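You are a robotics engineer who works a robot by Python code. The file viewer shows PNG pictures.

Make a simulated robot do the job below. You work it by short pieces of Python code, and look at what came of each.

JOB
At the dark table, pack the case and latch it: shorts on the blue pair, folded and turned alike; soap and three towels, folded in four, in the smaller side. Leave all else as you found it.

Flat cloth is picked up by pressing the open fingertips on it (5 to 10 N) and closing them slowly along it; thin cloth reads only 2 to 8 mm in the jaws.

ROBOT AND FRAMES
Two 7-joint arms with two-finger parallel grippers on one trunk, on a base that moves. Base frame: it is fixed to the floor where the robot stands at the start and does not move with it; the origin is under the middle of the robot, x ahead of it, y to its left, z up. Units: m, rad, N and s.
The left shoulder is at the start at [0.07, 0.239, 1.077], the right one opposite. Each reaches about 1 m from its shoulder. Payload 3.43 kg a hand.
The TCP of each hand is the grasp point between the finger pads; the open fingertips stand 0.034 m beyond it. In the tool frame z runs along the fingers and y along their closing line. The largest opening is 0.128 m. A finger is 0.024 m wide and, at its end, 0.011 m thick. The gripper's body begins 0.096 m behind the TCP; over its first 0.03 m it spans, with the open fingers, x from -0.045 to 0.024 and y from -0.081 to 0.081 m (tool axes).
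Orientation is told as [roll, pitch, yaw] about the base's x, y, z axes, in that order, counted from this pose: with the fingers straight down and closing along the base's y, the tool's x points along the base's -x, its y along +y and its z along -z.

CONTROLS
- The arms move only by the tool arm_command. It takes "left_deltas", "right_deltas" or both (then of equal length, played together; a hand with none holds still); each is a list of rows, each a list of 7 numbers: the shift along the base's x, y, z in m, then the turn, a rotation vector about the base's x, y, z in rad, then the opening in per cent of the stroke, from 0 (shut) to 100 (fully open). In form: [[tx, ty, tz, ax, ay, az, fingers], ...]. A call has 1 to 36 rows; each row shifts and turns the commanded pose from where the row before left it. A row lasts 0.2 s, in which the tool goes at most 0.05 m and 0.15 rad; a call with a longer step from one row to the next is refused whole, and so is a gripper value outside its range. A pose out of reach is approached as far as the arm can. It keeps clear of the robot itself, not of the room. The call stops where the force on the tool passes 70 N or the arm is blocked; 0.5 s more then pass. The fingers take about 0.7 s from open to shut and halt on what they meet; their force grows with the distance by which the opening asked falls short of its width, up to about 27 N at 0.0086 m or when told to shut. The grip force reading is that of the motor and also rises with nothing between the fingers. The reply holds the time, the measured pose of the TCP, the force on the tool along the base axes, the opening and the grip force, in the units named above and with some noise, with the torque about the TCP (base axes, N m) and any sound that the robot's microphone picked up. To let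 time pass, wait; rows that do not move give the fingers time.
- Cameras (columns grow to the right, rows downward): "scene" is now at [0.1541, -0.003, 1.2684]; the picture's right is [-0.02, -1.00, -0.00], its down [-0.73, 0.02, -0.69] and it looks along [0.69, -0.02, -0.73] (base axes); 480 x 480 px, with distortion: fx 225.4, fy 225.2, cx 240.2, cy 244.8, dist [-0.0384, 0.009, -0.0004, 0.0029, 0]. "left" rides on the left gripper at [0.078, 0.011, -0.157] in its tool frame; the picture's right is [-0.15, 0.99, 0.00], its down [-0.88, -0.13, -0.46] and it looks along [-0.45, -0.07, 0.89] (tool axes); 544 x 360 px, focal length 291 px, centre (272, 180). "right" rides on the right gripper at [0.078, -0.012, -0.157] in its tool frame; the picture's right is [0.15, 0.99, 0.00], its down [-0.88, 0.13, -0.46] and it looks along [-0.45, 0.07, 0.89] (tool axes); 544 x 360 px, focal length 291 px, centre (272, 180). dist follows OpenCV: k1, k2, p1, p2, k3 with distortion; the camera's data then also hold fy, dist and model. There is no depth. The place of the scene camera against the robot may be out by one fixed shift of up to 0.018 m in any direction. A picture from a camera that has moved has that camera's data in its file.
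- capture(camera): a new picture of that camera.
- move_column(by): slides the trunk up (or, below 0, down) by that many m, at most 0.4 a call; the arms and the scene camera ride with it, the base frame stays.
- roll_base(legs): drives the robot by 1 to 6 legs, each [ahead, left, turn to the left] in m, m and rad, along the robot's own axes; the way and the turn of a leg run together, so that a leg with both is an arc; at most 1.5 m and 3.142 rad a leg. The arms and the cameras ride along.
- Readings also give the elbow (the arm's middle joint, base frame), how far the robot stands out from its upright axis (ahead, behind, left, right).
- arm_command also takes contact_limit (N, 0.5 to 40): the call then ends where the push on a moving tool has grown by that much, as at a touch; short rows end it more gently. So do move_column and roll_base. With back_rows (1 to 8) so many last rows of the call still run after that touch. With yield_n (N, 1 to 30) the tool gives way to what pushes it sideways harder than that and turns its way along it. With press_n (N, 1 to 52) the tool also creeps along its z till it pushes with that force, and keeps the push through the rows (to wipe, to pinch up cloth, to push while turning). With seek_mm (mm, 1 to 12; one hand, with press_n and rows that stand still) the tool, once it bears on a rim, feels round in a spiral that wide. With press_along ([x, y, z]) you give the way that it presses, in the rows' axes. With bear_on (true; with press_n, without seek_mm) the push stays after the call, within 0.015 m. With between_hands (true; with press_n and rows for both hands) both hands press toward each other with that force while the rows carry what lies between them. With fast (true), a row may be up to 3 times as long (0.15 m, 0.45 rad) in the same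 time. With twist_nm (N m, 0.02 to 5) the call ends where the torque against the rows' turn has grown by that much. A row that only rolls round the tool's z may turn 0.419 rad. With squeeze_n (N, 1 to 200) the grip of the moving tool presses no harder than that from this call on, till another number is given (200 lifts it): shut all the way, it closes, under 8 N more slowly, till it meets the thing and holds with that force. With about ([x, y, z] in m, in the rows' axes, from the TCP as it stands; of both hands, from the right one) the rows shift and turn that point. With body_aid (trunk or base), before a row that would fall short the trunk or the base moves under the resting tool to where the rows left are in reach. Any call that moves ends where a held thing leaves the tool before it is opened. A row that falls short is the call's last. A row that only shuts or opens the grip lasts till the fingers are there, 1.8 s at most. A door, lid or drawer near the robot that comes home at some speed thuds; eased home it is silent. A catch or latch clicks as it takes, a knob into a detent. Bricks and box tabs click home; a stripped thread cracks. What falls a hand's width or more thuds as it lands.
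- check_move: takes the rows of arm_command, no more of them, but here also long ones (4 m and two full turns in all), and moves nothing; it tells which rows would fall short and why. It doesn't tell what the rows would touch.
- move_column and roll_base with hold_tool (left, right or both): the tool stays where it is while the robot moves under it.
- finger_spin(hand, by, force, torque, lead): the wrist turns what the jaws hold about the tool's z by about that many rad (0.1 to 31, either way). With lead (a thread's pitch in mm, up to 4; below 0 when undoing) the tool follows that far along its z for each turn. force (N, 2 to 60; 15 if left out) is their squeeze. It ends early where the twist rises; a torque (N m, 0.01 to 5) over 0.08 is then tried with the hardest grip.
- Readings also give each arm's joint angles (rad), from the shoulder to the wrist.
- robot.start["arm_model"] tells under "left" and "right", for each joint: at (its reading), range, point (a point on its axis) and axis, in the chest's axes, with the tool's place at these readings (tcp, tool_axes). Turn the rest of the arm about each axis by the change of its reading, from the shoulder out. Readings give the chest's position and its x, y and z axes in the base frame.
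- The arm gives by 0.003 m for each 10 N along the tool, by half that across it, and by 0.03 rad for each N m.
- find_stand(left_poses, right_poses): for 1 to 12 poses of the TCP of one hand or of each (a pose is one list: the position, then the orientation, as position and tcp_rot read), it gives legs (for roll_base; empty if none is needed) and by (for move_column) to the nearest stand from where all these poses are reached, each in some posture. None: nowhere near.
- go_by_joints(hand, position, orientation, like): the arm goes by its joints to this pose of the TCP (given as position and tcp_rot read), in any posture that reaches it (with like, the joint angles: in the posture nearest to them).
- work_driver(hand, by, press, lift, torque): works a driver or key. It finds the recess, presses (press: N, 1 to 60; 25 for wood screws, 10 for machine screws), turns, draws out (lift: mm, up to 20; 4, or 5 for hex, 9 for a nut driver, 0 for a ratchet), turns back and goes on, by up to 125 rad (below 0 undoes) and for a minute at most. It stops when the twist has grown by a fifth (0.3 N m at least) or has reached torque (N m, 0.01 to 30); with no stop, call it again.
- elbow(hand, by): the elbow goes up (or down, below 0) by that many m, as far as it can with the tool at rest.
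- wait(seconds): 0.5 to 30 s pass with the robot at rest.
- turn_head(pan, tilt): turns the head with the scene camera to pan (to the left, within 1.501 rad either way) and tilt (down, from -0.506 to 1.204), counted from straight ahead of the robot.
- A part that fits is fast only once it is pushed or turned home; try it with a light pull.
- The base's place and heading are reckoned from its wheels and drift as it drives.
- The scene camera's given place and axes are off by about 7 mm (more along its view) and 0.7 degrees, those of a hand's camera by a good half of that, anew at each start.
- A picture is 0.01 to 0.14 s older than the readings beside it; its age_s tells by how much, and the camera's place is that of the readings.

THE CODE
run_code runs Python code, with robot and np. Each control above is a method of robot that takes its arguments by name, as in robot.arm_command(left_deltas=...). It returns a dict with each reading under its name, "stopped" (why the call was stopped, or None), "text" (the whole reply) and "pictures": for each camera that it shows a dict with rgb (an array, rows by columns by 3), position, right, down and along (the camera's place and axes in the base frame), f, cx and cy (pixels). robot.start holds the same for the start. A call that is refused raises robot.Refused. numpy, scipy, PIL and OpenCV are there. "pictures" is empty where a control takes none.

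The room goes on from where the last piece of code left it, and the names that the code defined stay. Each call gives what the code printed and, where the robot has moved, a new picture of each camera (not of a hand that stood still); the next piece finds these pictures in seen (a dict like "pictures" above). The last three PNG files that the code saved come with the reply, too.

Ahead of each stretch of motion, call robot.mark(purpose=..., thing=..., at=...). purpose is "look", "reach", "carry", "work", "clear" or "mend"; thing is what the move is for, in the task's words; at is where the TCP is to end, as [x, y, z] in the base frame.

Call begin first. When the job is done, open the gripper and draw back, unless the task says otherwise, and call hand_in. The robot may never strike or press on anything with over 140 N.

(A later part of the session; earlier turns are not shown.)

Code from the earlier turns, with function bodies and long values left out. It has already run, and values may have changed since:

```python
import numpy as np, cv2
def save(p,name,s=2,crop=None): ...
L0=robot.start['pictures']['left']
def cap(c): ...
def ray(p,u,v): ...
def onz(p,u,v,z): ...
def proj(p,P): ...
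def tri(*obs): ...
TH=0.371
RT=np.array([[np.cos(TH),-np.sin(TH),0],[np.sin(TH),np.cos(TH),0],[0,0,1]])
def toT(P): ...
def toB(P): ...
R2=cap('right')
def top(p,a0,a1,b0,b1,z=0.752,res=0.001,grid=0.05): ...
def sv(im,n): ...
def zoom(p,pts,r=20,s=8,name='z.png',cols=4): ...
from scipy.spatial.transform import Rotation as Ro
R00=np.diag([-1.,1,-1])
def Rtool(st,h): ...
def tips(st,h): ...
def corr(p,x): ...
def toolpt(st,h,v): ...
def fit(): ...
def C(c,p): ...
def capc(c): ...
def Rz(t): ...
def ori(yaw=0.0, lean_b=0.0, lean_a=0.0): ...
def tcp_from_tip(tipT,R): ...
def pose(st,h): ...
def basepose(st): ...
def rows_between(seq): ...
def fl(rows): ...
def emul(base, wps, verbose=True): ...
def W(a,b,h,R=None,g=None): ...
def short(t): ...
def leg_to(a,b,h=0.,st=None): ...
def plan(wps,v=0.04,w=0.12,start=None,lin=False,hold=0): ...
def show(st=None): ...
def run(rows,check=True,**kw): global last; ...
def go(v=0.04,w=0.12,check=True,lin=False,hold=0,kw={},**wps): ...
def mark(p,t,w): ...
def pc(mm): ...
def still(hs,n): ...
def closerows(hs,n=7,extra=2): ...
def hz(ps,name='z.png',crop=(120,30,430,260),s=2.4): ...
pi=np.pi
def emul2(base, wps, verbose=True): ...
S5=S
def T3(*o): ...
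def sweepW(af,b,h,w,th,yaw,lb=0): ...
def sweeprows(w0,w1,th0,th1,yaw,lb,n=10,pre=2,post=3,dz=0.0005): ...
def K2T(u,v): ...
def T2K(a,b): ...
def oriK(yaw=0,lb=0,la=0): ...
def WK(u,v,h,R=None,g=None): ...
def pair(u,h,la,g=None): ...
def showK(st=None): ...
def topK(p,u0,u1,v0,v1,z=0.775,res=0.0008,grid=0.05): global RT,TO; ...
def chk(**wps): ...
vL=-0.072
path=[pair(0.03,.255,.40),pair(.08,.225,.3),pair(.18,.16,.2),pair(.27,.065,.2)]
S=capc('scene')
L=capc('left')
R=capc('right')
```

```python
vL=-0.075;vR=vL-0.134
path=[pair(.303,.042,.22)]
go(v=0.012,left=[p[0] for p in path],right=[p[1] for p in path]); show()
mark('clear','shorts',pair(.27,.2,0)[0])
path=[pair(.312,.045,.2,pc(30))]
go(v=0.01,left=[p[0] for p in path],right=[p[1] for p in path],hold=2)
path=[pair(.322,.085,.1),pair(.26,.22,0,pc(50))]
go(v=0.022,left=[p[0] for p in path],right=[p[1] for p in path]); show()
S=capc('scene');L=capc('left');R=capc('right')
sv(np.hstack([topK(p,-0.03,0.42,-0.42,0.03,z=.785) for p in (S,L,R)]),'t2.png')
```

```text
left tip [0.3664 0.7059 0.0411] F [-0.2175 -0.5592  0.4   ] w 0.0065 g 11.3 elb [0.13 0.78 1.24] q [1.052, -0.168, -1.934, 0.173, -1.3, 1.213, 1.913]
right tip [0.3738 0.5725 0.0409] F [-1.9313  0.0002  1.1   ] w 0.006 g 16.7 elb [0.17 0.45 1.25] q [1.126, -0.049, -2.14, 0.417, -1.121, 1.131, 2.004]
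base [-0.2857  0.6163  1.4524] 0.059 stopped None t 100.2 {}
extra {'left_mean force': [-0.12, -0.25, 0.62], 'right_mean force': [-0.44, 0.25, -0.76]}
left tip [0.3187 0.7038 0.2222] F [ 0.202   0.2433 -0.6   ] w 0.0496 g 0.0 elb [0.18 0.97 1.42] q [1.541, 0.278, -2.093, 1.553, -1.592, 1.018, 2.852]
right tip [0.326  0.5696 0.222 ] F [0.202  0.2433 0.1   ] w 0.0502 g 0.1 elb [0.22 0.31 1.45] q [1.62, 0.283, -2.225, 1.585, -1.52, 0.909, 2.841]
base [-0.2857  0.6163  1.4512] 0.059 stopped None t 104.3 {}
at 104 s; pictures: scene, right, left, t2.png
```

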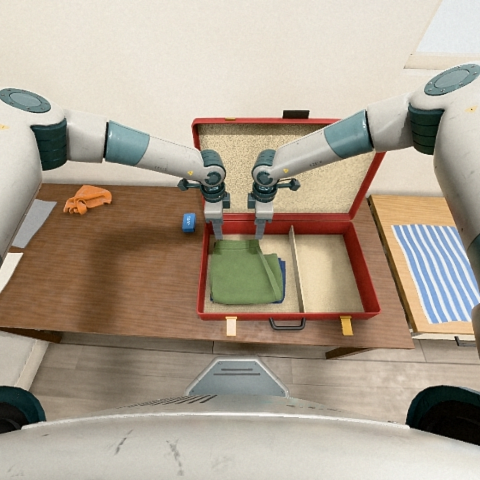

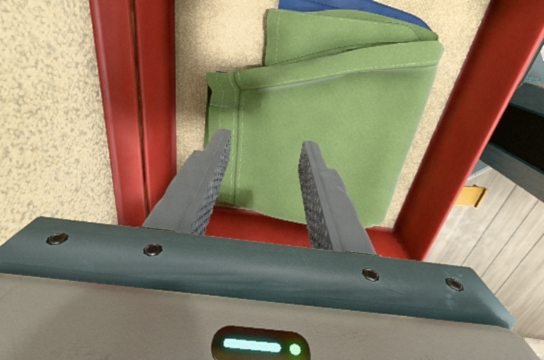

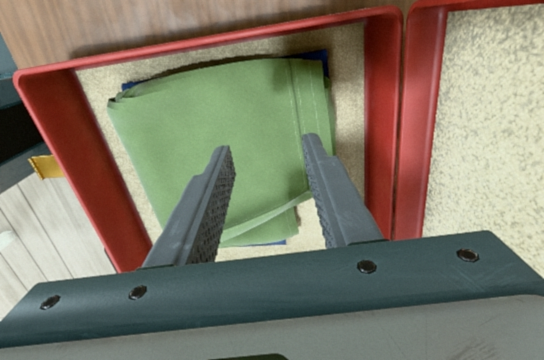

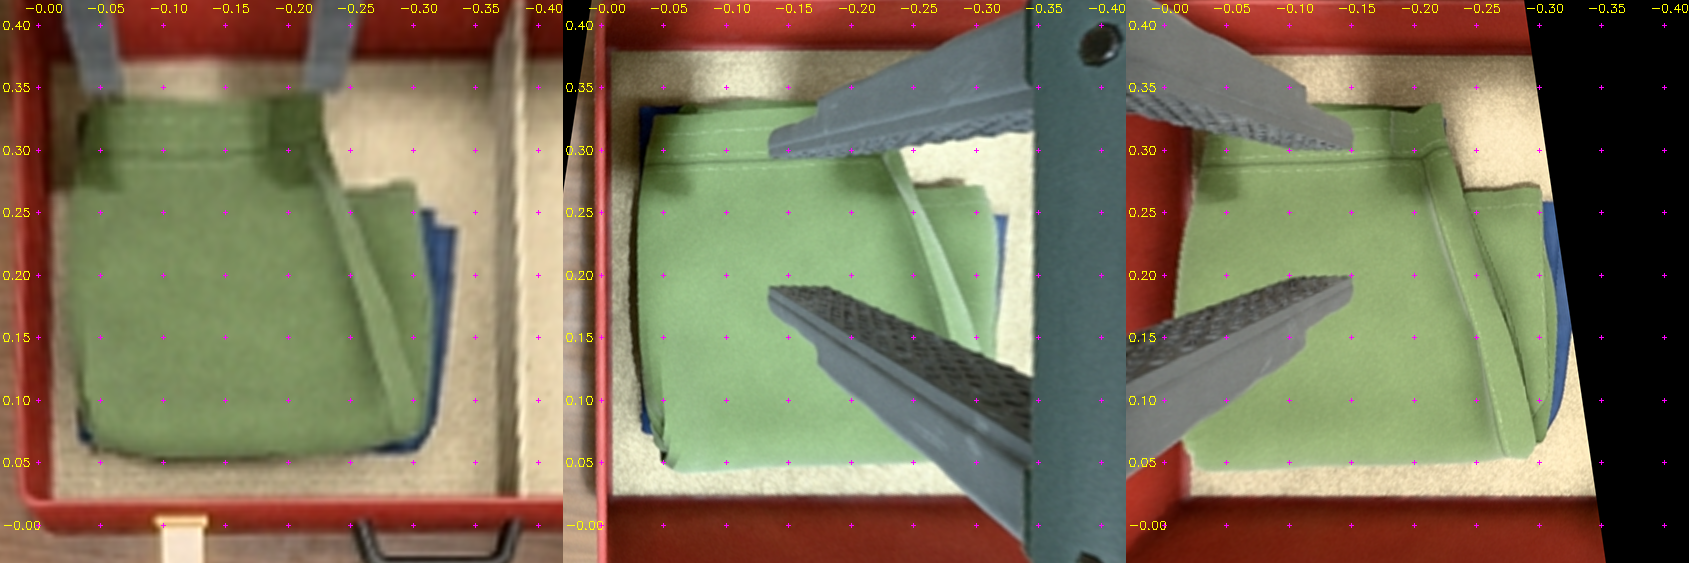

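```python
sv(np.hstack([top(p,0.40,0.60,0.78,0.98,z=.79,res=0.0004,grid=0.02) for p in (S,C('right',R2),S5)]),'t1.png')
sv(np.hstack([topK(p,-0.08,0.45,-0.70,-0.3,z=z,res=0.0007) for p,z in ((S,.768),(S,.852),(C('left',L0),.768))]),'t2.png')
for base in [(-0.21,0.47,0,1.2),(-0.21,0.42,0,1.2),(-0.21,0.42,-0.15,1.2)]:
  for u in (0.12,0.25):
    Lw=[W(.49,.9,.12,ori(-pi/2)),W(.497,.88,.01,ori(-pi/2)),W(.40,.88,.15,ori(-pi/2)),WK(.25,-.2,.17,oriK(-pi/2)),WK(u,-.585,.15,oriK(-pi/2)),WK(u,-.585,.02,oriK(-pi/2))]
    Rw=[W(.2,-.1,.25,ori(pi/2))]*6
    emul(base,dict(left=Lw,right=Rw))
```

```text
(-0.21, 0.47, 0, 1.2) left hand would fall short: row 5, 6 (row 5: the arm would meet the robot's body; short by 0.151 m and 0.0 rad; another posture of the arm reaches the last pose; with body_aid the robot looks for a place from which the rows are in reach)
(-0.21, 0.47, 0, 1.2) every row is in reach
(-0.21, 0.42, 0, 1.2) left hand would fall short: row 5, 6 (row 5: the arm would meet the robot's body; short by 0.119 m and 0.0 rad; another posture of the arm reaches the last pose; with body_aid the robot looks for a place from which the rows are in reach)
(-0.21, 0.42, 0, 1.2) every row is in reach
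(-0.21, 0.42, -0.15, 1.2) left hand would fall short: row 5, 6 (row 5: joint 3, 7 at its end (1 is at the shoulder); short by 0.362 m and 0.0 rad; another posture of the arm reaches the last pose; with body_aid the robot looks for a place from which the rows are in reach)
(-0.21, 0.42, -0.15, 1.2) every row is in reach
at 104 s; pictures: scene, t1.png, t2.png
```

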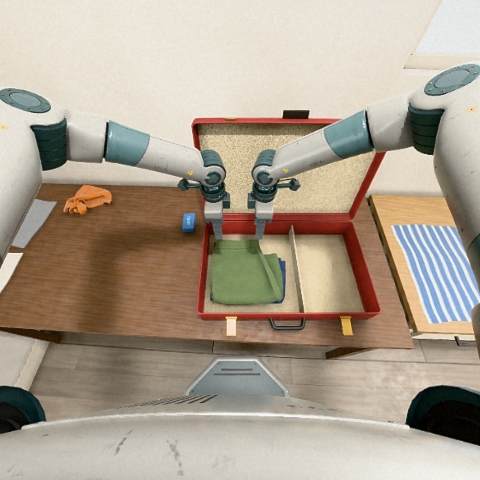

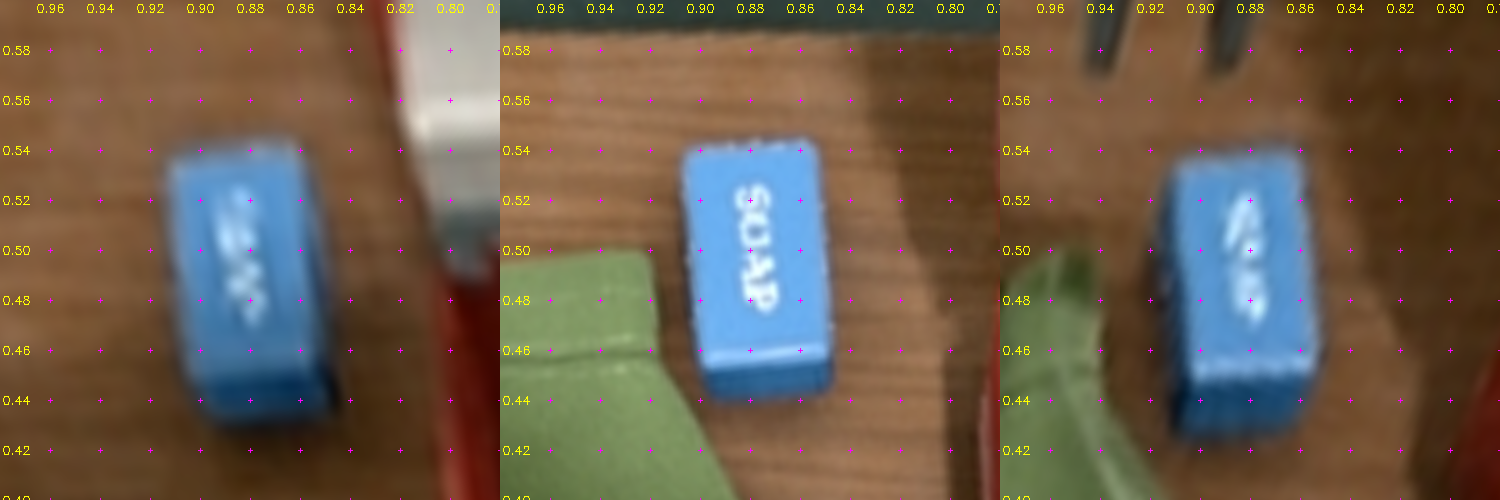

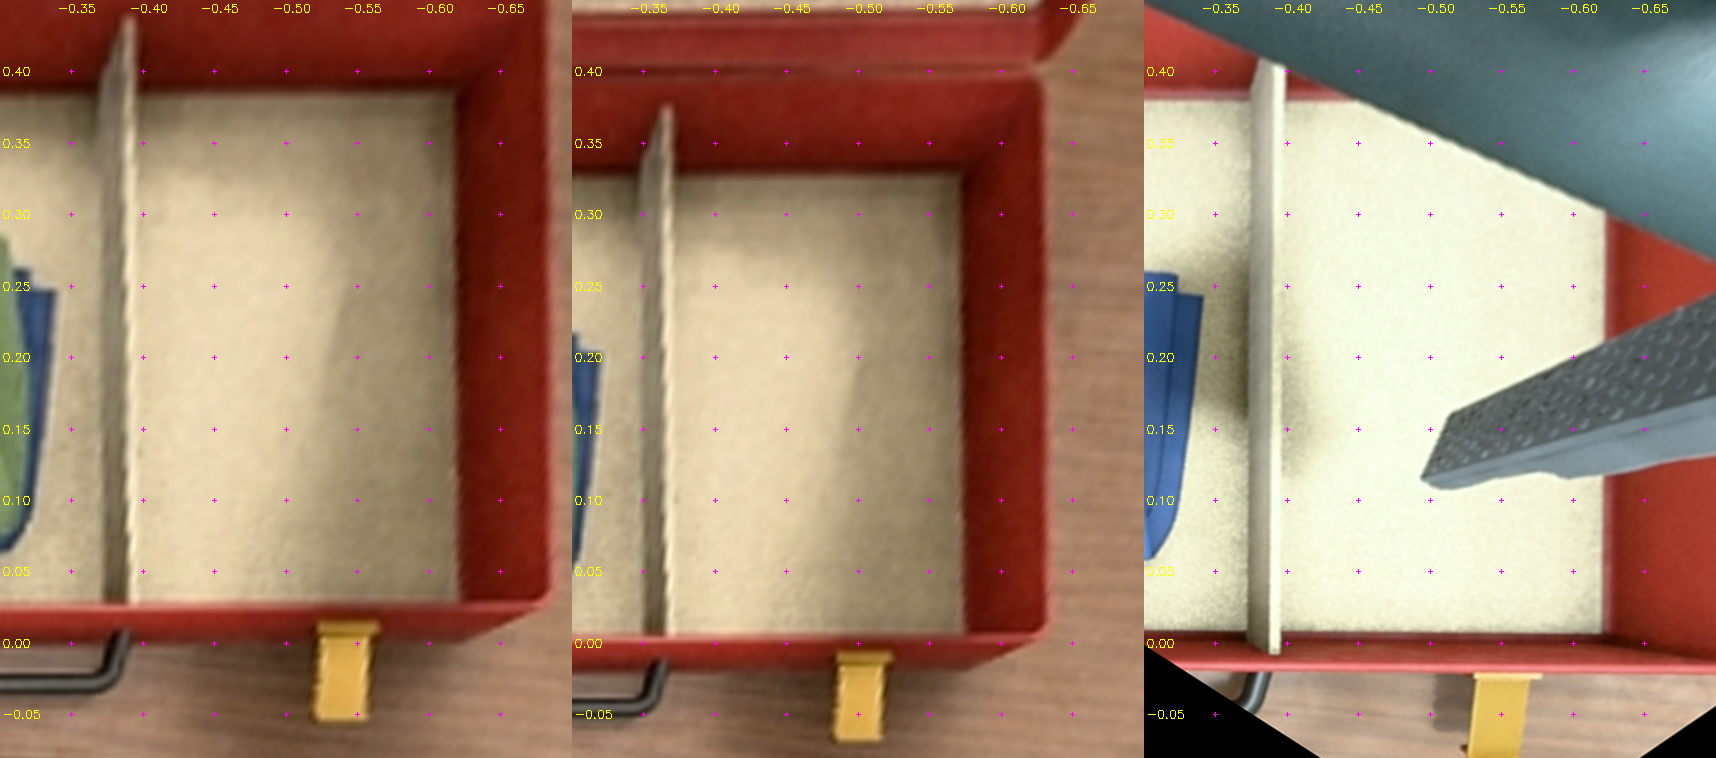

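```python
mark('reach','soap',W(.498,.88,0.012))
go(left=[W(.33,.86,.32,ori(-pi/2+.1),pc(90)),W(.42,1.07,.37,ori(-pi/2+.15),pc(118))],right=[W(.25,.35,.36,ori(pi/2)),W(.13,.13,.47,ori(pi/2+.3))]); show()
last=robot.roll_base(legs=[leg_to(-0.21,0.47,0)]); show()
last=robot.move_column(by=-0.25); show()
L=capc('left')
sv(top(L,0.40,0.60,0.76,0.98,z=.79,res=0.0004,grid=0.02),'t1.png')
```

```text
left tip [0.4209 1.0698 0.3697] F [ 0.2278 -0.5178 -0.7   ] w 0.1176 g 0.0 elb [0.1  1.14 1.48] q [1.702, 0.719, -2.014, 1.134, -1.319, 1.295, 2.016]
right tip [0.1301 0.1294 0.4702] F [ 0.3832  0.7093 -0.3   ] w 0.0502 g 0.0 elb [-0.16 -0.05  1.45] q [2.149, 1.614, -1.984, 2.199, -1.491, 1.714, 1.929]
base [-0.2857  0.6163  1.4521] 0.059 stopped None t 107.8 {}
left tip [0.5208 0.8832 0.369 ] F [-0.0983  0.5747 -0.6   ] w 0.1176 g 0.1 elb [0.2  0.97 1.48] q [1.702, 0.717, -2.014, 1.133, -1.321, 1.293, 2.016]
right tip [ 0.1749 -0.0382  0.4705] F [0.5747 0.0983 0.2   ] w 0.0502 g 0.0 elb [-0.12 -0.2   1.45] q [2.147, 1.613, -1.984, 2.201, -1.491, 1.712, 1.93]
base [-0.213   0.4696  1.4521] 0.001 stopped None t 110.2 {}
left tip [0.521  0.8826 0.1202] F [ 0.1864 -0.0725  0.    ] w 0.1176 g 0.0 elb [0.2  0.97 1.23] q [1.696, 0.717, -2.004, 1.129, -1.326, 1.297, 2.016]
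right tip [ 0.1745 -0.0388  0.2209] F [0.2745 0.4297 0.3   ] w 0.0502 g 0.1 elb [-0.12 -0.2   1.2 ] q [2.239, 1.616, -2.073, 2.201, -1.494, 1.716, 1.93]
base [-0.213   0.4696  1.2037] 0.0 stopped None t 114.0 {}
at 114 s; pictures: scene, right, left, t1.png
```

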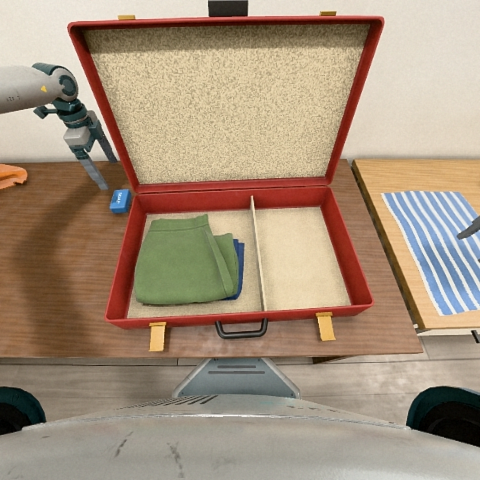

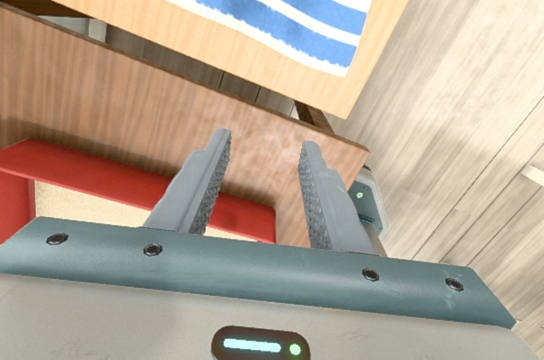

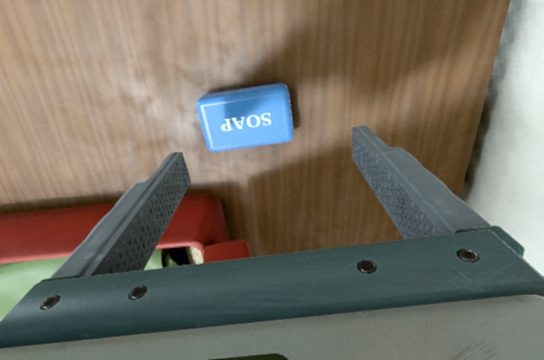

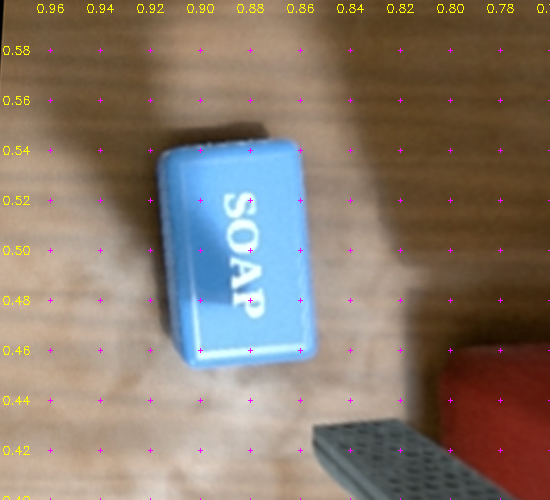

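```python
SC1=capc('scene')
Rs=ori(-pi/2+.08)
go(v=0.025,left=[W(.499,.883,.06,Rs),W(.498,.883,.011,Rs)])
run({'left':[[0.]*7]*2},check=False,squeeze_n=12); show()
mark('carry','soap',WK(.28,-.585,.02))
go(v=0.035,left=[W(.47,.885,.09,Rs),W(.36,.83,.175,Rs),WK(.26,-.25,.18,oriK(-pi/2)),WK(.27,-.575,.15,oriK(-pi/2))]); show()
L=capc('left');S=capc('scene')
sv(np.hstack([topK(p,0.1,0.45,-0.70,-0.35,z=z,res=0.0007) for p,z in ((S,.768),(L,.768),(L,.852))]),'t2.png')
```

```text
extra {'left_mean force': [-0.07, 0.2, -0.04], 'right_mean force': [-0.25, 0.57, 0.39]}
left tip [0.4984 0.8834 0.0091] F [-0.4711  0.7198  0.6   ] w 0.0898 g 9.8 elb [0.2  0.97 1.18] q [1.532, 0.726, -2.018, 1.15, -1.395, 1.129, 2.04]
right tip [ 0.1744 -0.039   0.22  ] F [-0.0621  0.6679  0.4   ] w 0.0502 g 0.1 elb [-0.12 -0.2   1.2 ] q [2.236, 1.616, -2.075, 2.199, -1.496, 1.714, 1.93]
base [-0.213   0.4696  1.2038] 0.0 stopped None t 118.2 {}
left tip [0.3596 0.2046 0.1501] F [ 0.0881  0.5022 -1.2   ] w 0.0898 g 9.8 elb [0.24 0.51 1.27] q [1.77, -0.398, -1.984, 1.004, -1.136, 1.264, 2.925]
right tip [ 0.1748 -0.0388  0.22  ] F [ 0.1813  0.466  -0.1   ] w 0.0502 g 0.1 elb [-0.12 -0.2   1.2 ] q [2.246, 1.609, -2.079, 2.206, -1.491, 1.717, 1.941]
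base [-0.213   0.4696  1.2024] 0.0 stopped None t 123.8 {}
at 124 s; pictures: scene, left, t2.png
```

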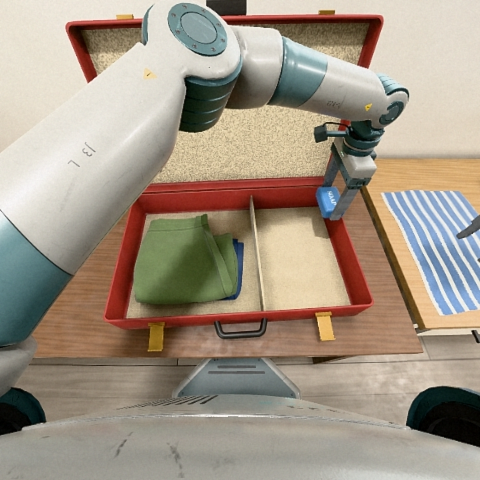

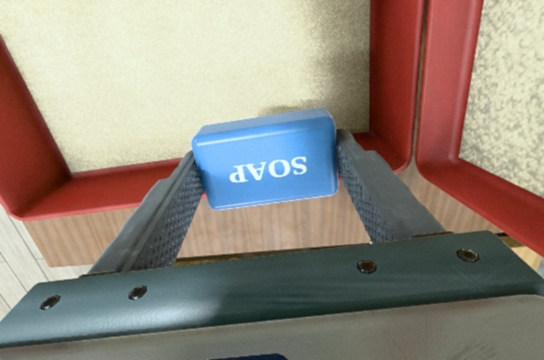

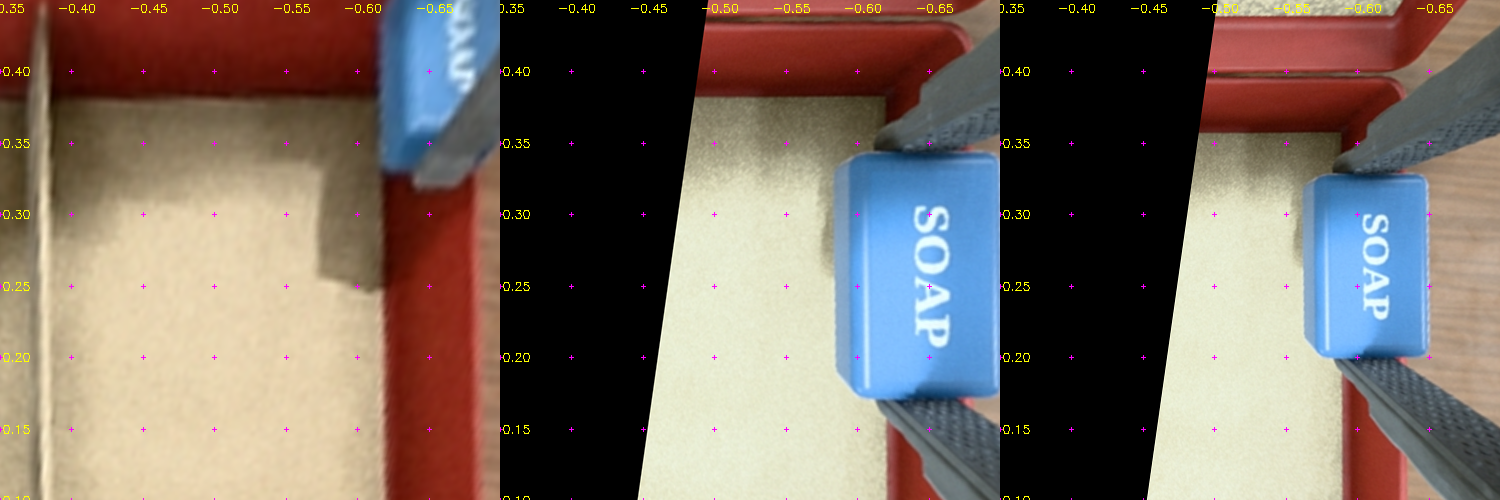

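```python
go(v=0.03,left=[WK(.27,-.585,.03,oriK(-pi/2))])
go(v=0.005,left=[WK(.27,-.585,.008,oriK(-pi/2))],kw=dict(contact_limit=4)); show()
mark('clear','soap',WK(.22,-.45,.2))
run({'left':[[0.]*6+[pc(108)]]*2},check=False,squeeze_n=200)
go(v=0.035,left=[WK(.268,-.583,.075,oriK(-pi/2)),WK(.24,-.5,.18,oriK(-pi/2-.2),pc(80))]); show()
```

```text
CHECK: left hand would fall short: row 5 (row 5: joint 2 at its end (1 is at the shoulder); short by 0.02 m and 0.0 rad; the last pose is in reach with the trunk moved by -0.05 m; with body_aid the robot looks for a place from which the rows are in reach)
Traceback (most recent call last):
  File "code42", line 1, in <module>
    go(v=0.03,left=[WK(.27,-.585,.03,oriK(-pi/2))])
    ~~^^^^^^^^^^^^^^^^^^^^^^^^^^^^^^^^^^^^^^^^^^^^^
  File "code13", line 57, in go
    return run(plan(wps,v,w,lin=lin,hold=hold),check,**kw)
  File "code13", line 49, in run
    print('CHECK:',t['text']); raise RuntimeError('falls short')
                               ^^^^^^^^^^^^^^^^^^^^^^^^^^^^^^^^^
RuntimeError: falls short
at 124 s; pictures: scene
```

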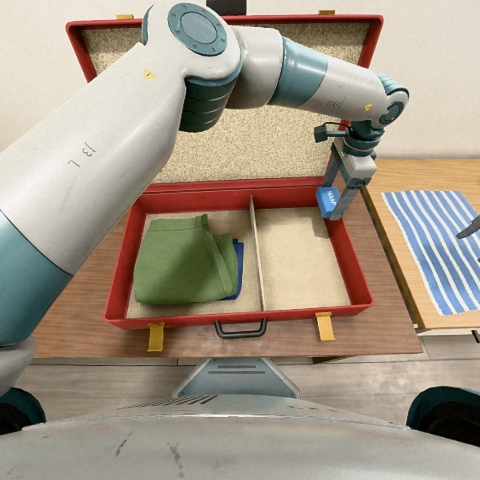

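```python
for u in (0.25,0.23,0.21):
    print(u,chk(left=[WK(u,-.585,.09,oriK(-pi/2)),WK(u,-.585,.01,oriK(-pi/2))]))
```

```text
0.25 every row is in reach
0.23 every row is in reach
0.21 left hand would fall short: row 2, 3 (row 2: joint 2, 7 at its end (1 is at the shoulder); short by 0.021 m and 0.017 rad; another posture of the arm reaches the last pose; with body_aid the robot looks for a place from which the rows are in reach)
at 124 s; pictures: scene
```

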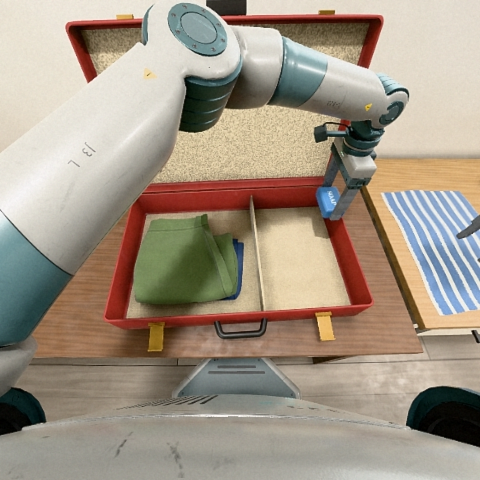

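```python
mark('carry','soap',WK(.245,-.585,.02))
go(v=0.03,left=[WK(.247,-.584,.09,oriK(-pi/2)),WK(.245,-.585,.03,oriK(-pi/2))])
go(v=0.005,left=[WK(.245,-.585,.009,oriK(-pi/2))],kw=dict(contact_limit=4)); show(); showK()
```

```text
extra {'stopped in row 5 (left hand)': "the force on the tool changed by as much as was asked; the commanded pose now lies on the row's line, as far along as the tool got"}
STOPPED stopped in row 5 (left hand): the force on the tool changed by as much as was asked; the commanded pose now lies on the row's line, as far along as the tool got
left tip [0.3346 0.1925 0.0158] F [-0.2589 -0.1139 -1.1   ] w 0.0898 g 9.8 elb [0.23 0.51 1.11] q [1.332, -0.4, -1.717, 0.929, -1.719, 1.396, 2.985]
right tip [ 0.1747 -0.0395  0.2196] F [0.4402 0.5799 0.1   ] w 0.0502 g 0.1 elb [-0.12 -0.2   1.2 ] q [2.224, 1.609, -2.058, 2.204, -1.492, 1.716, 1.939]
base [-0.213   0.4696  1.2029] 0.0 stopped stopped in row 5 (left hand): the force on the tool changed by as much as was asked; the commanded pose now lies on the row's line, as far along as the tool got t 127.1 {}
left K [ 0.2447 -0.5858] 0.0158
right K [ 0.0724 -0.8087] 0.2196
at 127 s; pictures: scene, left
```

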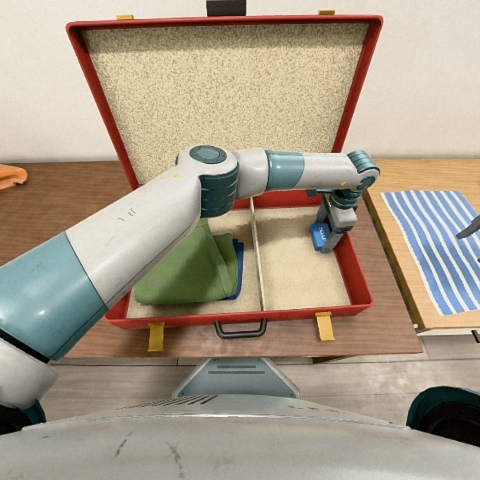

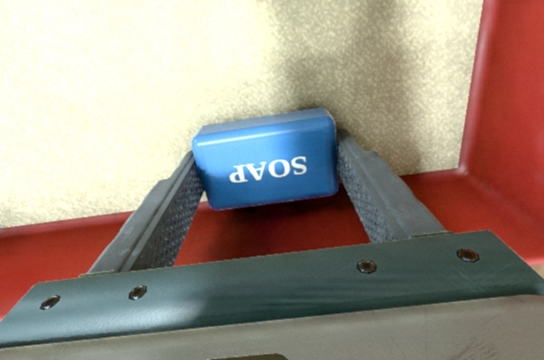

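```python
def relW(ahead,left,h,yaw,g=None,la=0,lb=0):
    o,th=basepose(last); oT=toT(o); hh=th-TH
    p=oT[:2]+Rz(hh)[:2,:2]@np.array([ahead,left])
    return W(p[0],p[1],h,Rz(hh)@ori(yaw,lb,la),g)
for base in [(-0.27,1.15,0.7,1.2),(-0.27,1.12,0.6,1.2),(-0.30,1.12,0.7,1.2)]:
    Y=ori(pi)
    Lw=[W(.04,1.62,.12,Y),W(.04,1.62,0,ori(pi,-.1)),W(.08,1.45,.1,Y),W(.12,1.22,.12,Y),W(.12,1.30,.135,Y),W(.12,1.42,.02,ori(pi,.4))]
    Rw=[W(.28,1.62,.12,Y),W(.28,1.62,0,ori(pi,-.1)),W(.32,1.45,.1,Y),W(.36,1.22,.12,Y),W(.36,1.30,.135,Y),W(.36,1.42,.02,ori(pi,.4))]
    emul(base,dict(left=Lw,right=Rw))
mark('clear','soap',relW(.45,.17,.22,0))
run({'left':[[0.]*6+[pc(108)]]*2},check=False,squeeze_n=200)
go(v=0.035,left=[WK(.246,-.583,.08,oriK(-pi/2)),WK(.22,-.47,.19,oriK(-pi/2-.5),pc(80)),relW(.45,.17,.22,pi-.7,pc(40))],
   right=[W(.18,-.04,.22,ori(pi/2+.35)),W(.2,-.02,.22,ori(pi/2+.45)),relW(.54,-.1,.22,pi-.7,pc(40))]); show()
```

```text
(-0.27, 1.15, 0.7, 1.2) every row is in reach
(-0.27, 1.12, 0.6, 1.2) every row is in reach
(-0.3, 1.12, 0.7, 1.2) every row is in reach
extra {'left_mean force': [0.03, -0.4, 0.1], 'right_mean force': [-0.01, 0.82, 0.43]}
left tip [0.2357 0.6418 0.2208] F [-0.2589 -0.1139  0.    ] w 0.0401 g 0.0 elb [0.2  0.98 1.22] q [1.604, 0.745, -1.454, 2.3, -1.457, 1.662, 0.857]
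right tip [0.328  0.3706 0.2205] F [-0.1501  0.1657  0.2   ] w 0.0411 g 0.1 elb [0.23 0.06 1.34] q [1.953, 0.485, -1.939, 1.963, -1.323, 1.279, 2.08]
base [-0.213   0.4696  1.2013] 0.0 stopped None t 133.5 {}
at 134 s; pictures: scene, right, left
```

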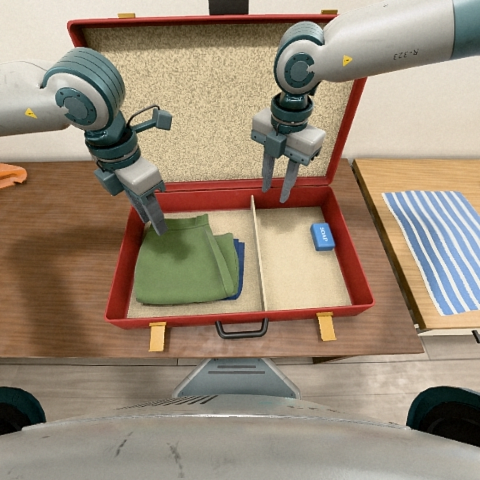

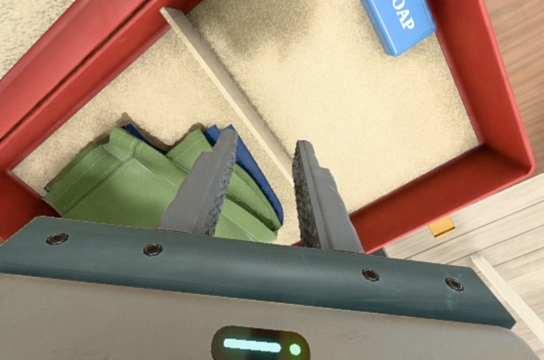

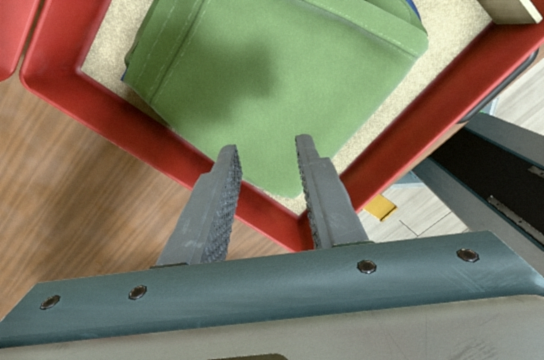

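```python
def drive(*stands):
    global last
    o,th=basepose(last); legs=[]; cur=(o[:2],th)
    for a,b,h in stands:
        g=toB([a,b,0])[:2]; dth=TH+h-cur[1]; d=Rz(-cur[1])[:2,:2]@(g-cur[0])
        if abs(dth)>1e-4:
            d=np.linalg.solve(np.array([[np.sin(dth),-(1-np.cos(dth))],[1-np.cos(dth),np.sin(dth)]])/dth,d)
        legs.append([float(d[0]),float(d[1]),float(dth)]); cur=(g,TH+h)
    last=robot.roll_base(legs=legs); return last
mark('reach','white towel',W(.04,1.62,0))
drive((-0.27,0.85,0.1),(-0.28,1.14,0.65)); show()
S=capc('scene');L=capc('left');R=capc('right')
sv(np.hstack([top(p,-0.05,0.8,1.25,2.0,z=.762,res=0.0012,grid=0.05) for p in (S,L,R)]),'t1.png')
```

```text
left tip [-0.0316  1.5475  0.2202] F [ 0.0051 -0.5385 -0.5   ] w 0.0401 g 0.1 elb [-0.27  1.79  1.22] q [1.604, 0.745, -1.454, 2.299, -1.457, 1.662, 0.855]
right tip [0.2062 1.3876 0.2201] F [0.1088 0.2796 0.4   ] w 0.0411 g 0.1 elb [0.32 1.08 1.34] q [1.953, 0.485, -1.939, 1.963, -1.323, 1.279, 2.08]
base [-0.2798  1.1348  1.2014] 0.654 stopped None t 138.0 {}
at 138 s; pictures: scene, right, left, t1.png
```

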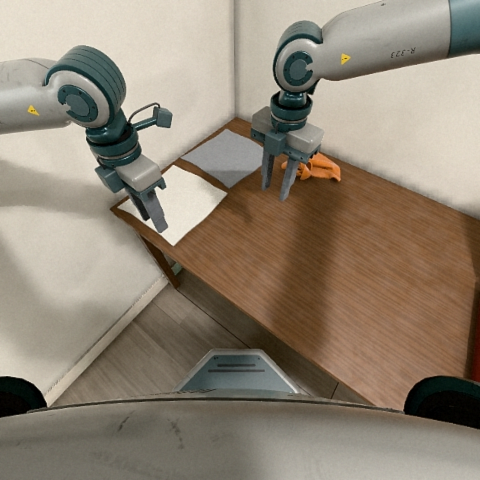

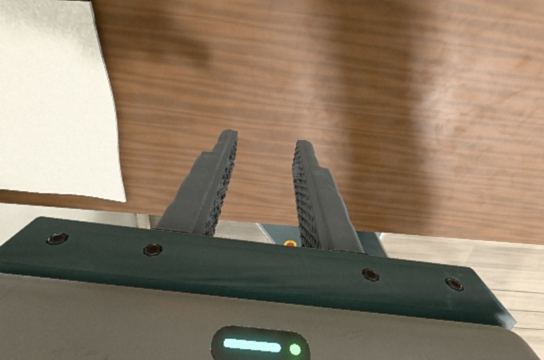

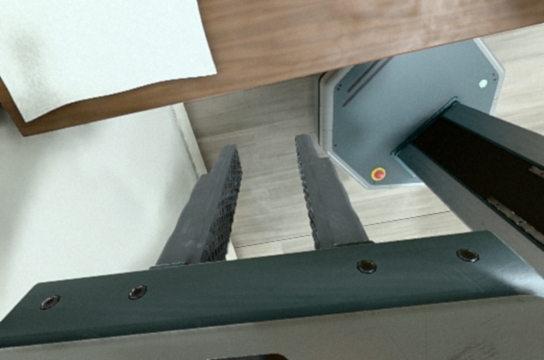

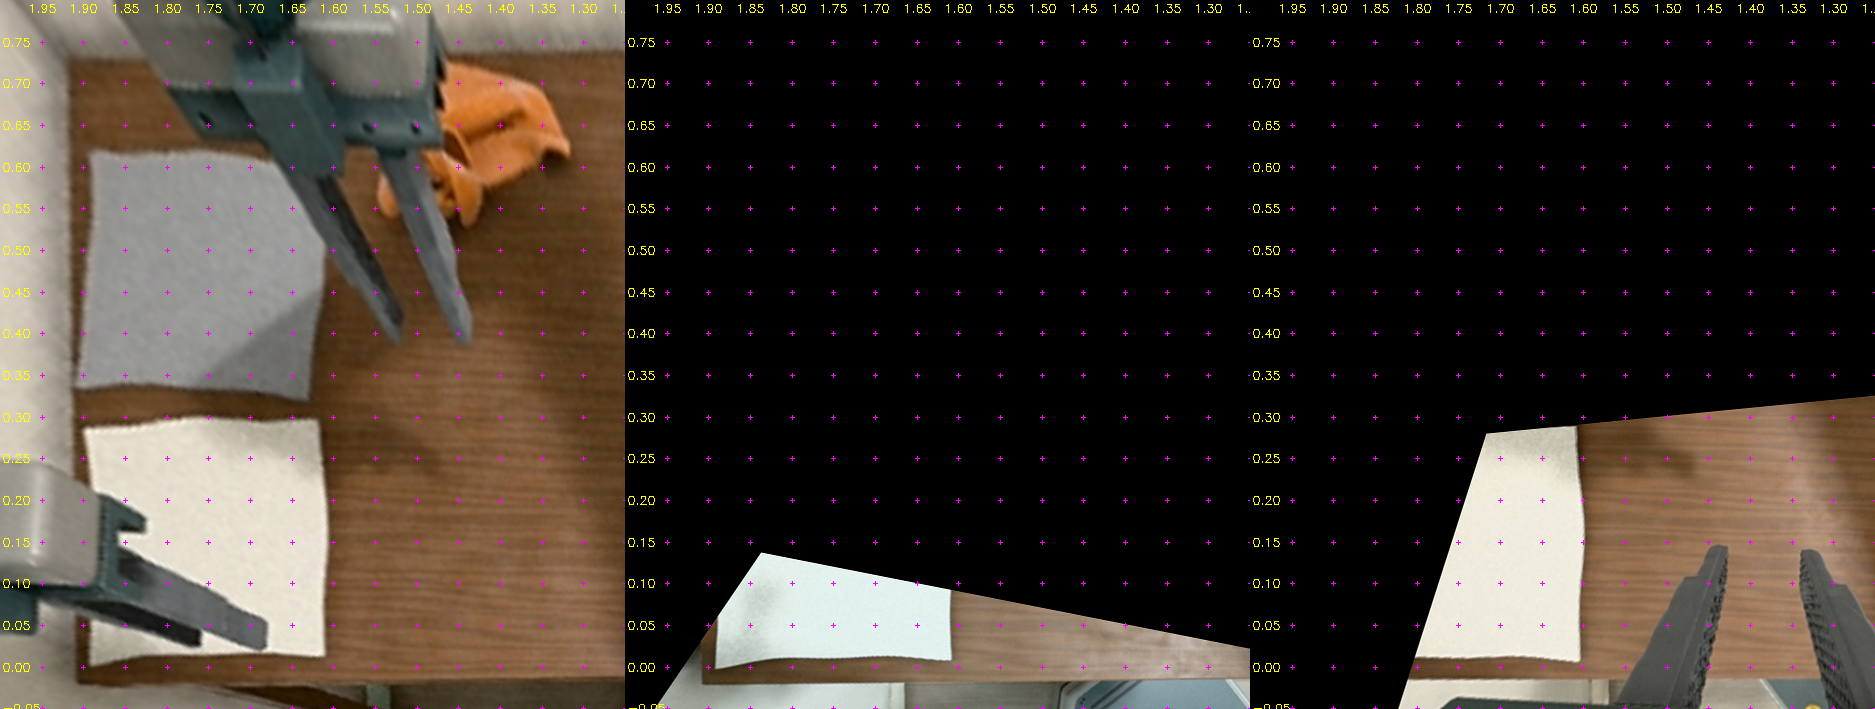

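```python
print('wall',toT(onz(L,185,110,0.08)),toT(onz(L,232,255,0.0)),toT(onz(S,170,282,0.0)))
def leanR(yaw,d,th):
    # body leans toward direction d (table frame) by th
    d=np.array([d[0],d[1],0.]);d/=np.linalg.norm(d)
    return RT@Ro.from_rotvec(np.cross([0,0,1],d)*th).as_matrix()@Rz(yaw)@R00
def SW(p,d,h,w,th,yaw,extra=None):
    # p: place of the outer finger's inner face; d: unit way from it into the cloth
    d=np.array(d,float);d/=np.linalg.norm(d); R=leanR(yaw,-d,th)
    if extra is not None: R=RT@Ro.from_rotvec(np.array([*d,0])*extra).as_matrix()@RT.T@R
    c=np.array(p)+d*w/2*np.cos(th)
    return W(c[0],c[1],h+w/2*np.sin(th),R,pc(w*1000))
def sweep(d,w0,w1,th0,th1,yaw,n=7,pre=1,post=2,dz=0.0003,frac=1.0,extra=None):
    d=np.array(d,float);d/=np.linalg.norm(d)
    seq=[SW(d*(w0-w)*frac,d,-dz*(w0-w)/(w0-w1),w,th,yaw,extra) for w,th in zip(np.linspace(w0,w1,n+1),np.linspace(th0,th1,n+1))]
    return [[0.]*6+[pc(w0*1000)]]*pre+fl(rows_between(seq))+[[0.]*7]*post
D=(0,1)
go(v=0.035,left=[SW((.028,1.602),D,.05,.038,.07,pi)],right=[SW((.276,1.605),D,.05,.038,.07,pi)]); show()
L=capc('left');R=capc('right')
sv(np.hstack([top(L,-.04,.12,1.54,1.70,z=.762,res=.0003,grid=.02),top(R,.2,.36,1.54,1.70,z=.762,res=.0003,grid=.02)]),'t1.png')
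```

```text
wall [-0.1561  1.8915  0.08  ] [-0.9398  1.9267  0.    ] [0.0148 1.9128 0.    ]
left tip [0.0274 1.6194 0.0513] F [-0.1295 -0.0569  0.3   ] w 0.0371 g 0.1 elb [-0.26  1.78  1.12] q [1.347, 0.712, -1.623, 2.011, -1.862, 1.51, 0.667]
right tip [0.2755 1.6221 0.0509] F [0.0518 0.409  0.7   ] w 0.0381 g 0.1 elb [0.24 1.28 1.18] q [1.534, -0.007, -1.922, 0.927, -1.382, 1.201, 1.564]
base [-0.2798  1.1348  1.2012] 0.653 stopped None t 140.4 {}
at 140 s; pictures: scene, right, left, t1.png
```

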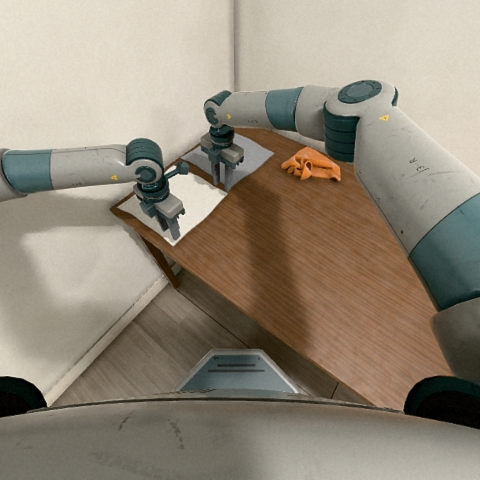

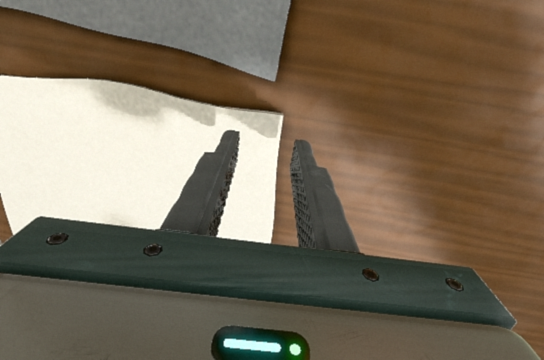

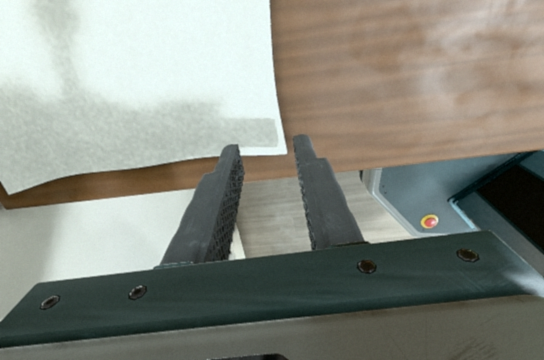

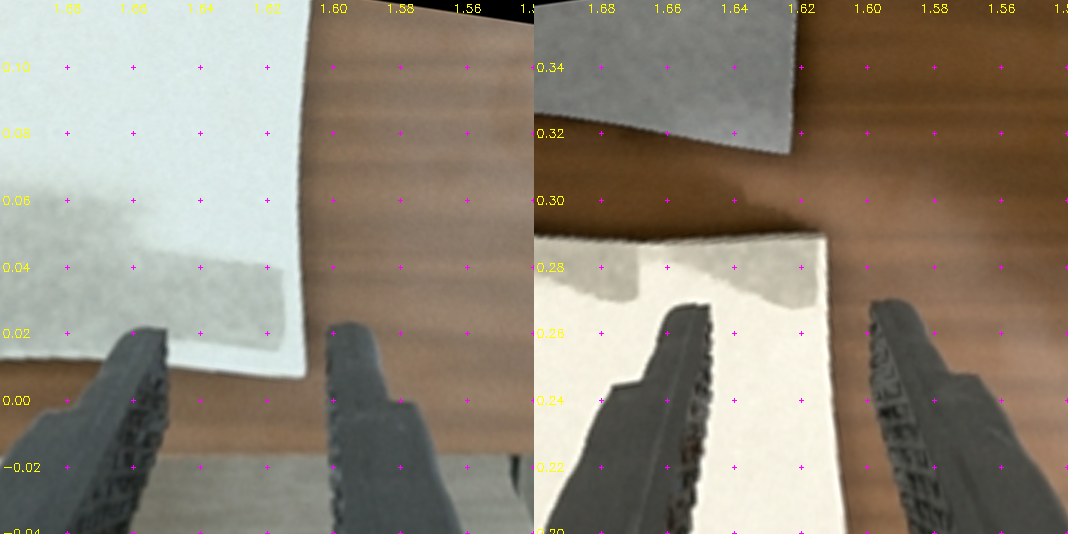

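```python
go(v=0.022,left=[SW((.026,1.604),D,.008,.038,.07,pi)],right=[SW((.272,1.607),D,.008,.038,.07,pi)])
mark('work','white towel',W(.12,1.42,0.02))
run(still(['left','right'],5),check=False,press_n=7); show()
for h in ('left','right'): print(h,np.array(last[h+'_moment'])@RT)
rw=sweep(D,.038,.010,.07,.13,pi)
run({'left':rw,'right':rw},check=False,press_n=7); show()
go(v=0.015,left=[W(.03,1.62,.04,ori(pi,-.2))],right=[W(.275,1.62,.04,ori(pi,-.2))]); show()
hz([capc('left'),capc('right')])
```

```text
extra {'left_mean force': [-0.29, 0.36, 4.71], 'right_mean force': [0.19, 0.12, 4.16]}
left tip [0.0278 1.6227 0.0055] F [-0.3158  0.0156  9.6   ] w 0.0372 g 0.8 elb [-0.26  1.77  1.1 ] q [1.274, 0.702, -1.649, 1.958, -1.948, 1.452, 0.646]
right tip [0.273  1.6277 0.0052] F [ 0.0932 -0.0363  7.2   ] w 0.0381 g 0.1 elb [0.23 1.29 1.14] q [1.459, -0.049, -1.941, 0.84, -1.412, 1.152, 1.536]
base [-0.2798  1.1348  1.2014] 0.653 stopped None t 143.3 {}
left [-0.1936  0.0539  0.01  ]
right [-0.2387  0.1036  0.    ]
extra {'left_mean force': [1.23, -1.8, 6.1], 'right_mean force': [-0.03, -1.46, 6.81]}
left tip [0.0284 1.6356 0.0057] F [ 0.2794 -2.0401  6.2   ] w 0.0049 g 17.2 elb [-0.26  1.77  1.1 ] q [1.281, 0.696, -1.667, 1.965, -2.002, 1.48, 0.667]
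right tip [0.2729 1.6412 0.0053] F [-0.7458 -1.6413  7.    ] w 0.0048 g 27.2 elb [0.23 1.28 1.14] q [1.457, -0.031, -1.93, 0.873, -1.433, 1.08, 1.555]
base [-0.2798  1.1348  1.2013] 0.653 stopped None t 146.2 {}
left tip [0.0293 1.6213 0.0367] F [ 0.6266  0.5074 -0.7   ] w 0.0048 g 16.9 elb [-0.24  1.77  1.11] q [1.326, 0.656, -1.66, 2.039, -2.0, 1.585, 0.759]
right tip [0.2746 1.6207 0.0362] F [-0.0258  0.7611 -0.2   ] w 0.0043 g 27.0 elb [0.27 1.25 1.17] q [1.527, 0.091, -1.929, 1.107, -1.468, 1.031, 1.667]
base [-0.2798  1.1348  1.2012] 0.653 stopped None t 147.4 {}
at 147 s; pictures: scene, right, left, z.png
```

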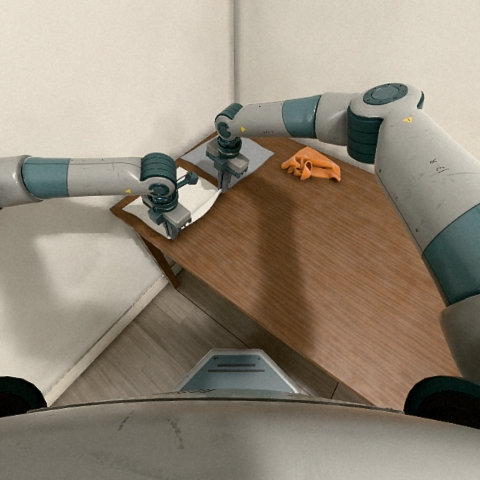

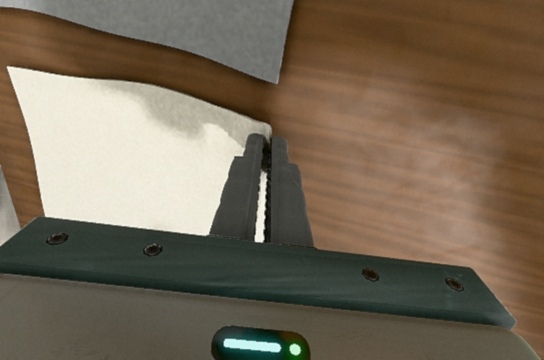

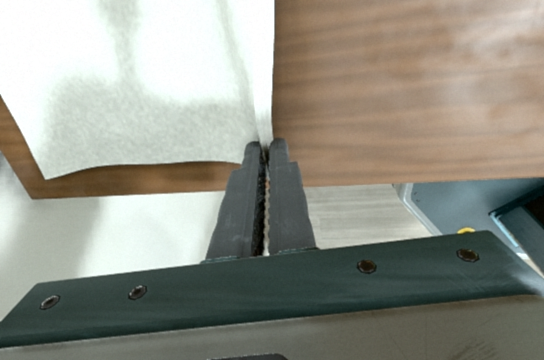

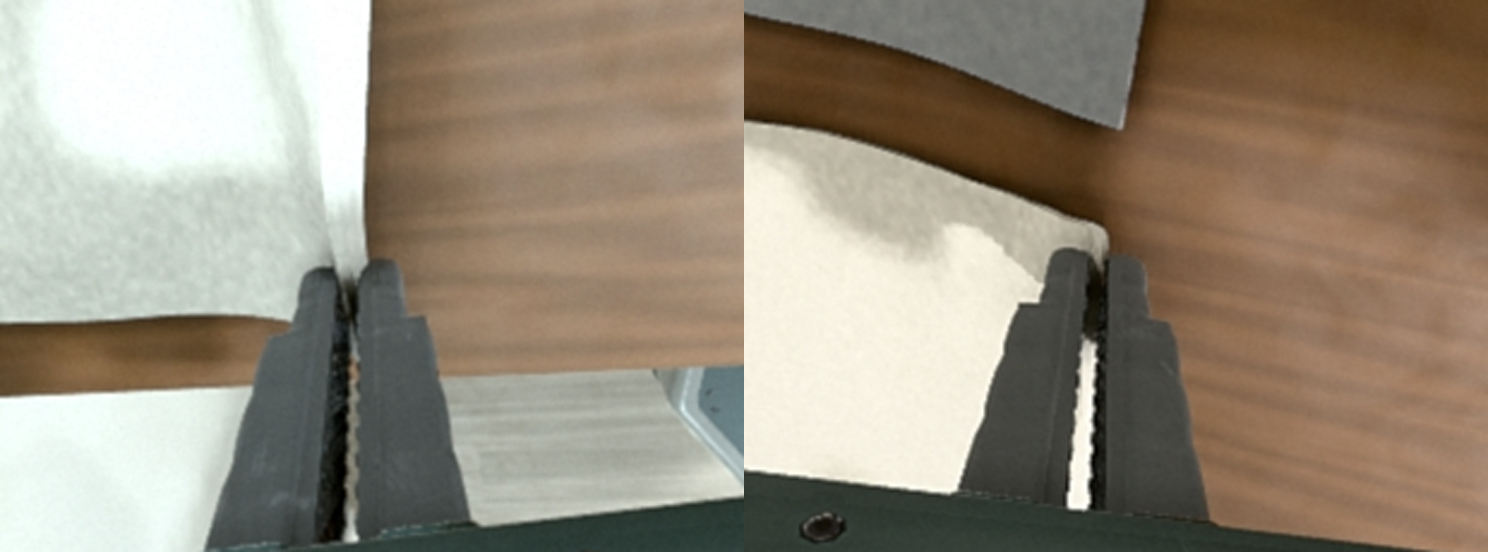

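```python
def tw(a,b,h,lb,sp=0.246): return W(a,b,h,ori(pi,lb)),W(a+sp,b,h,ori(pi,lb))
def gop(path,**k): return go(left=[p[0] for p in path],right=[p[1] for p in path],**k)
def chkp(path): return chk(left=[p[0] for p in path],right=[p[1] for p in path])
path=[tw(.032,1.50,.07,-.2),tw(.045,1.38,.085,-.15),tw(.05,1.27,.10,-.1)]
print(chkp(path+[tw(.05,1.35,.125,.1),tw(.05,1.47,.02,.4)]))
gop(path,v=0.03); show()
S=capc('scene');L=capc('left');R=capc('right')
sv(np.hstack([top(p,-0.05,0.4,1.15,1.6,z=.762,res=0.0008,grid=0.05) for p in (S,L,R)]),'t1.png')
```

```text
every row is in reach
left tip [0.0502 1.269  0.0995] F [ 0.7611  0.0258 -0.6   ] w 0.0048 g 16.3 elb [-0.    1.58  1.12] q [1.391, -0.068, -1.655, 2.105, -1.766, 1.702, 1.529]
right tip [0.2966 1.2682 0.1001] F [-0.7663  0.5127 -0.1   ] w 0.0043 g 26.9 elb [0.34 0.93 1.25] q [1.796, 0.859, -2.091, 2.072, -1.639, 1.094, 1.845]
base [-0.2798  1.1348  1.2014] 0.653 stopped None t 151.2 {}
at 151 s; pictures: scene, right, left, t1.png
```

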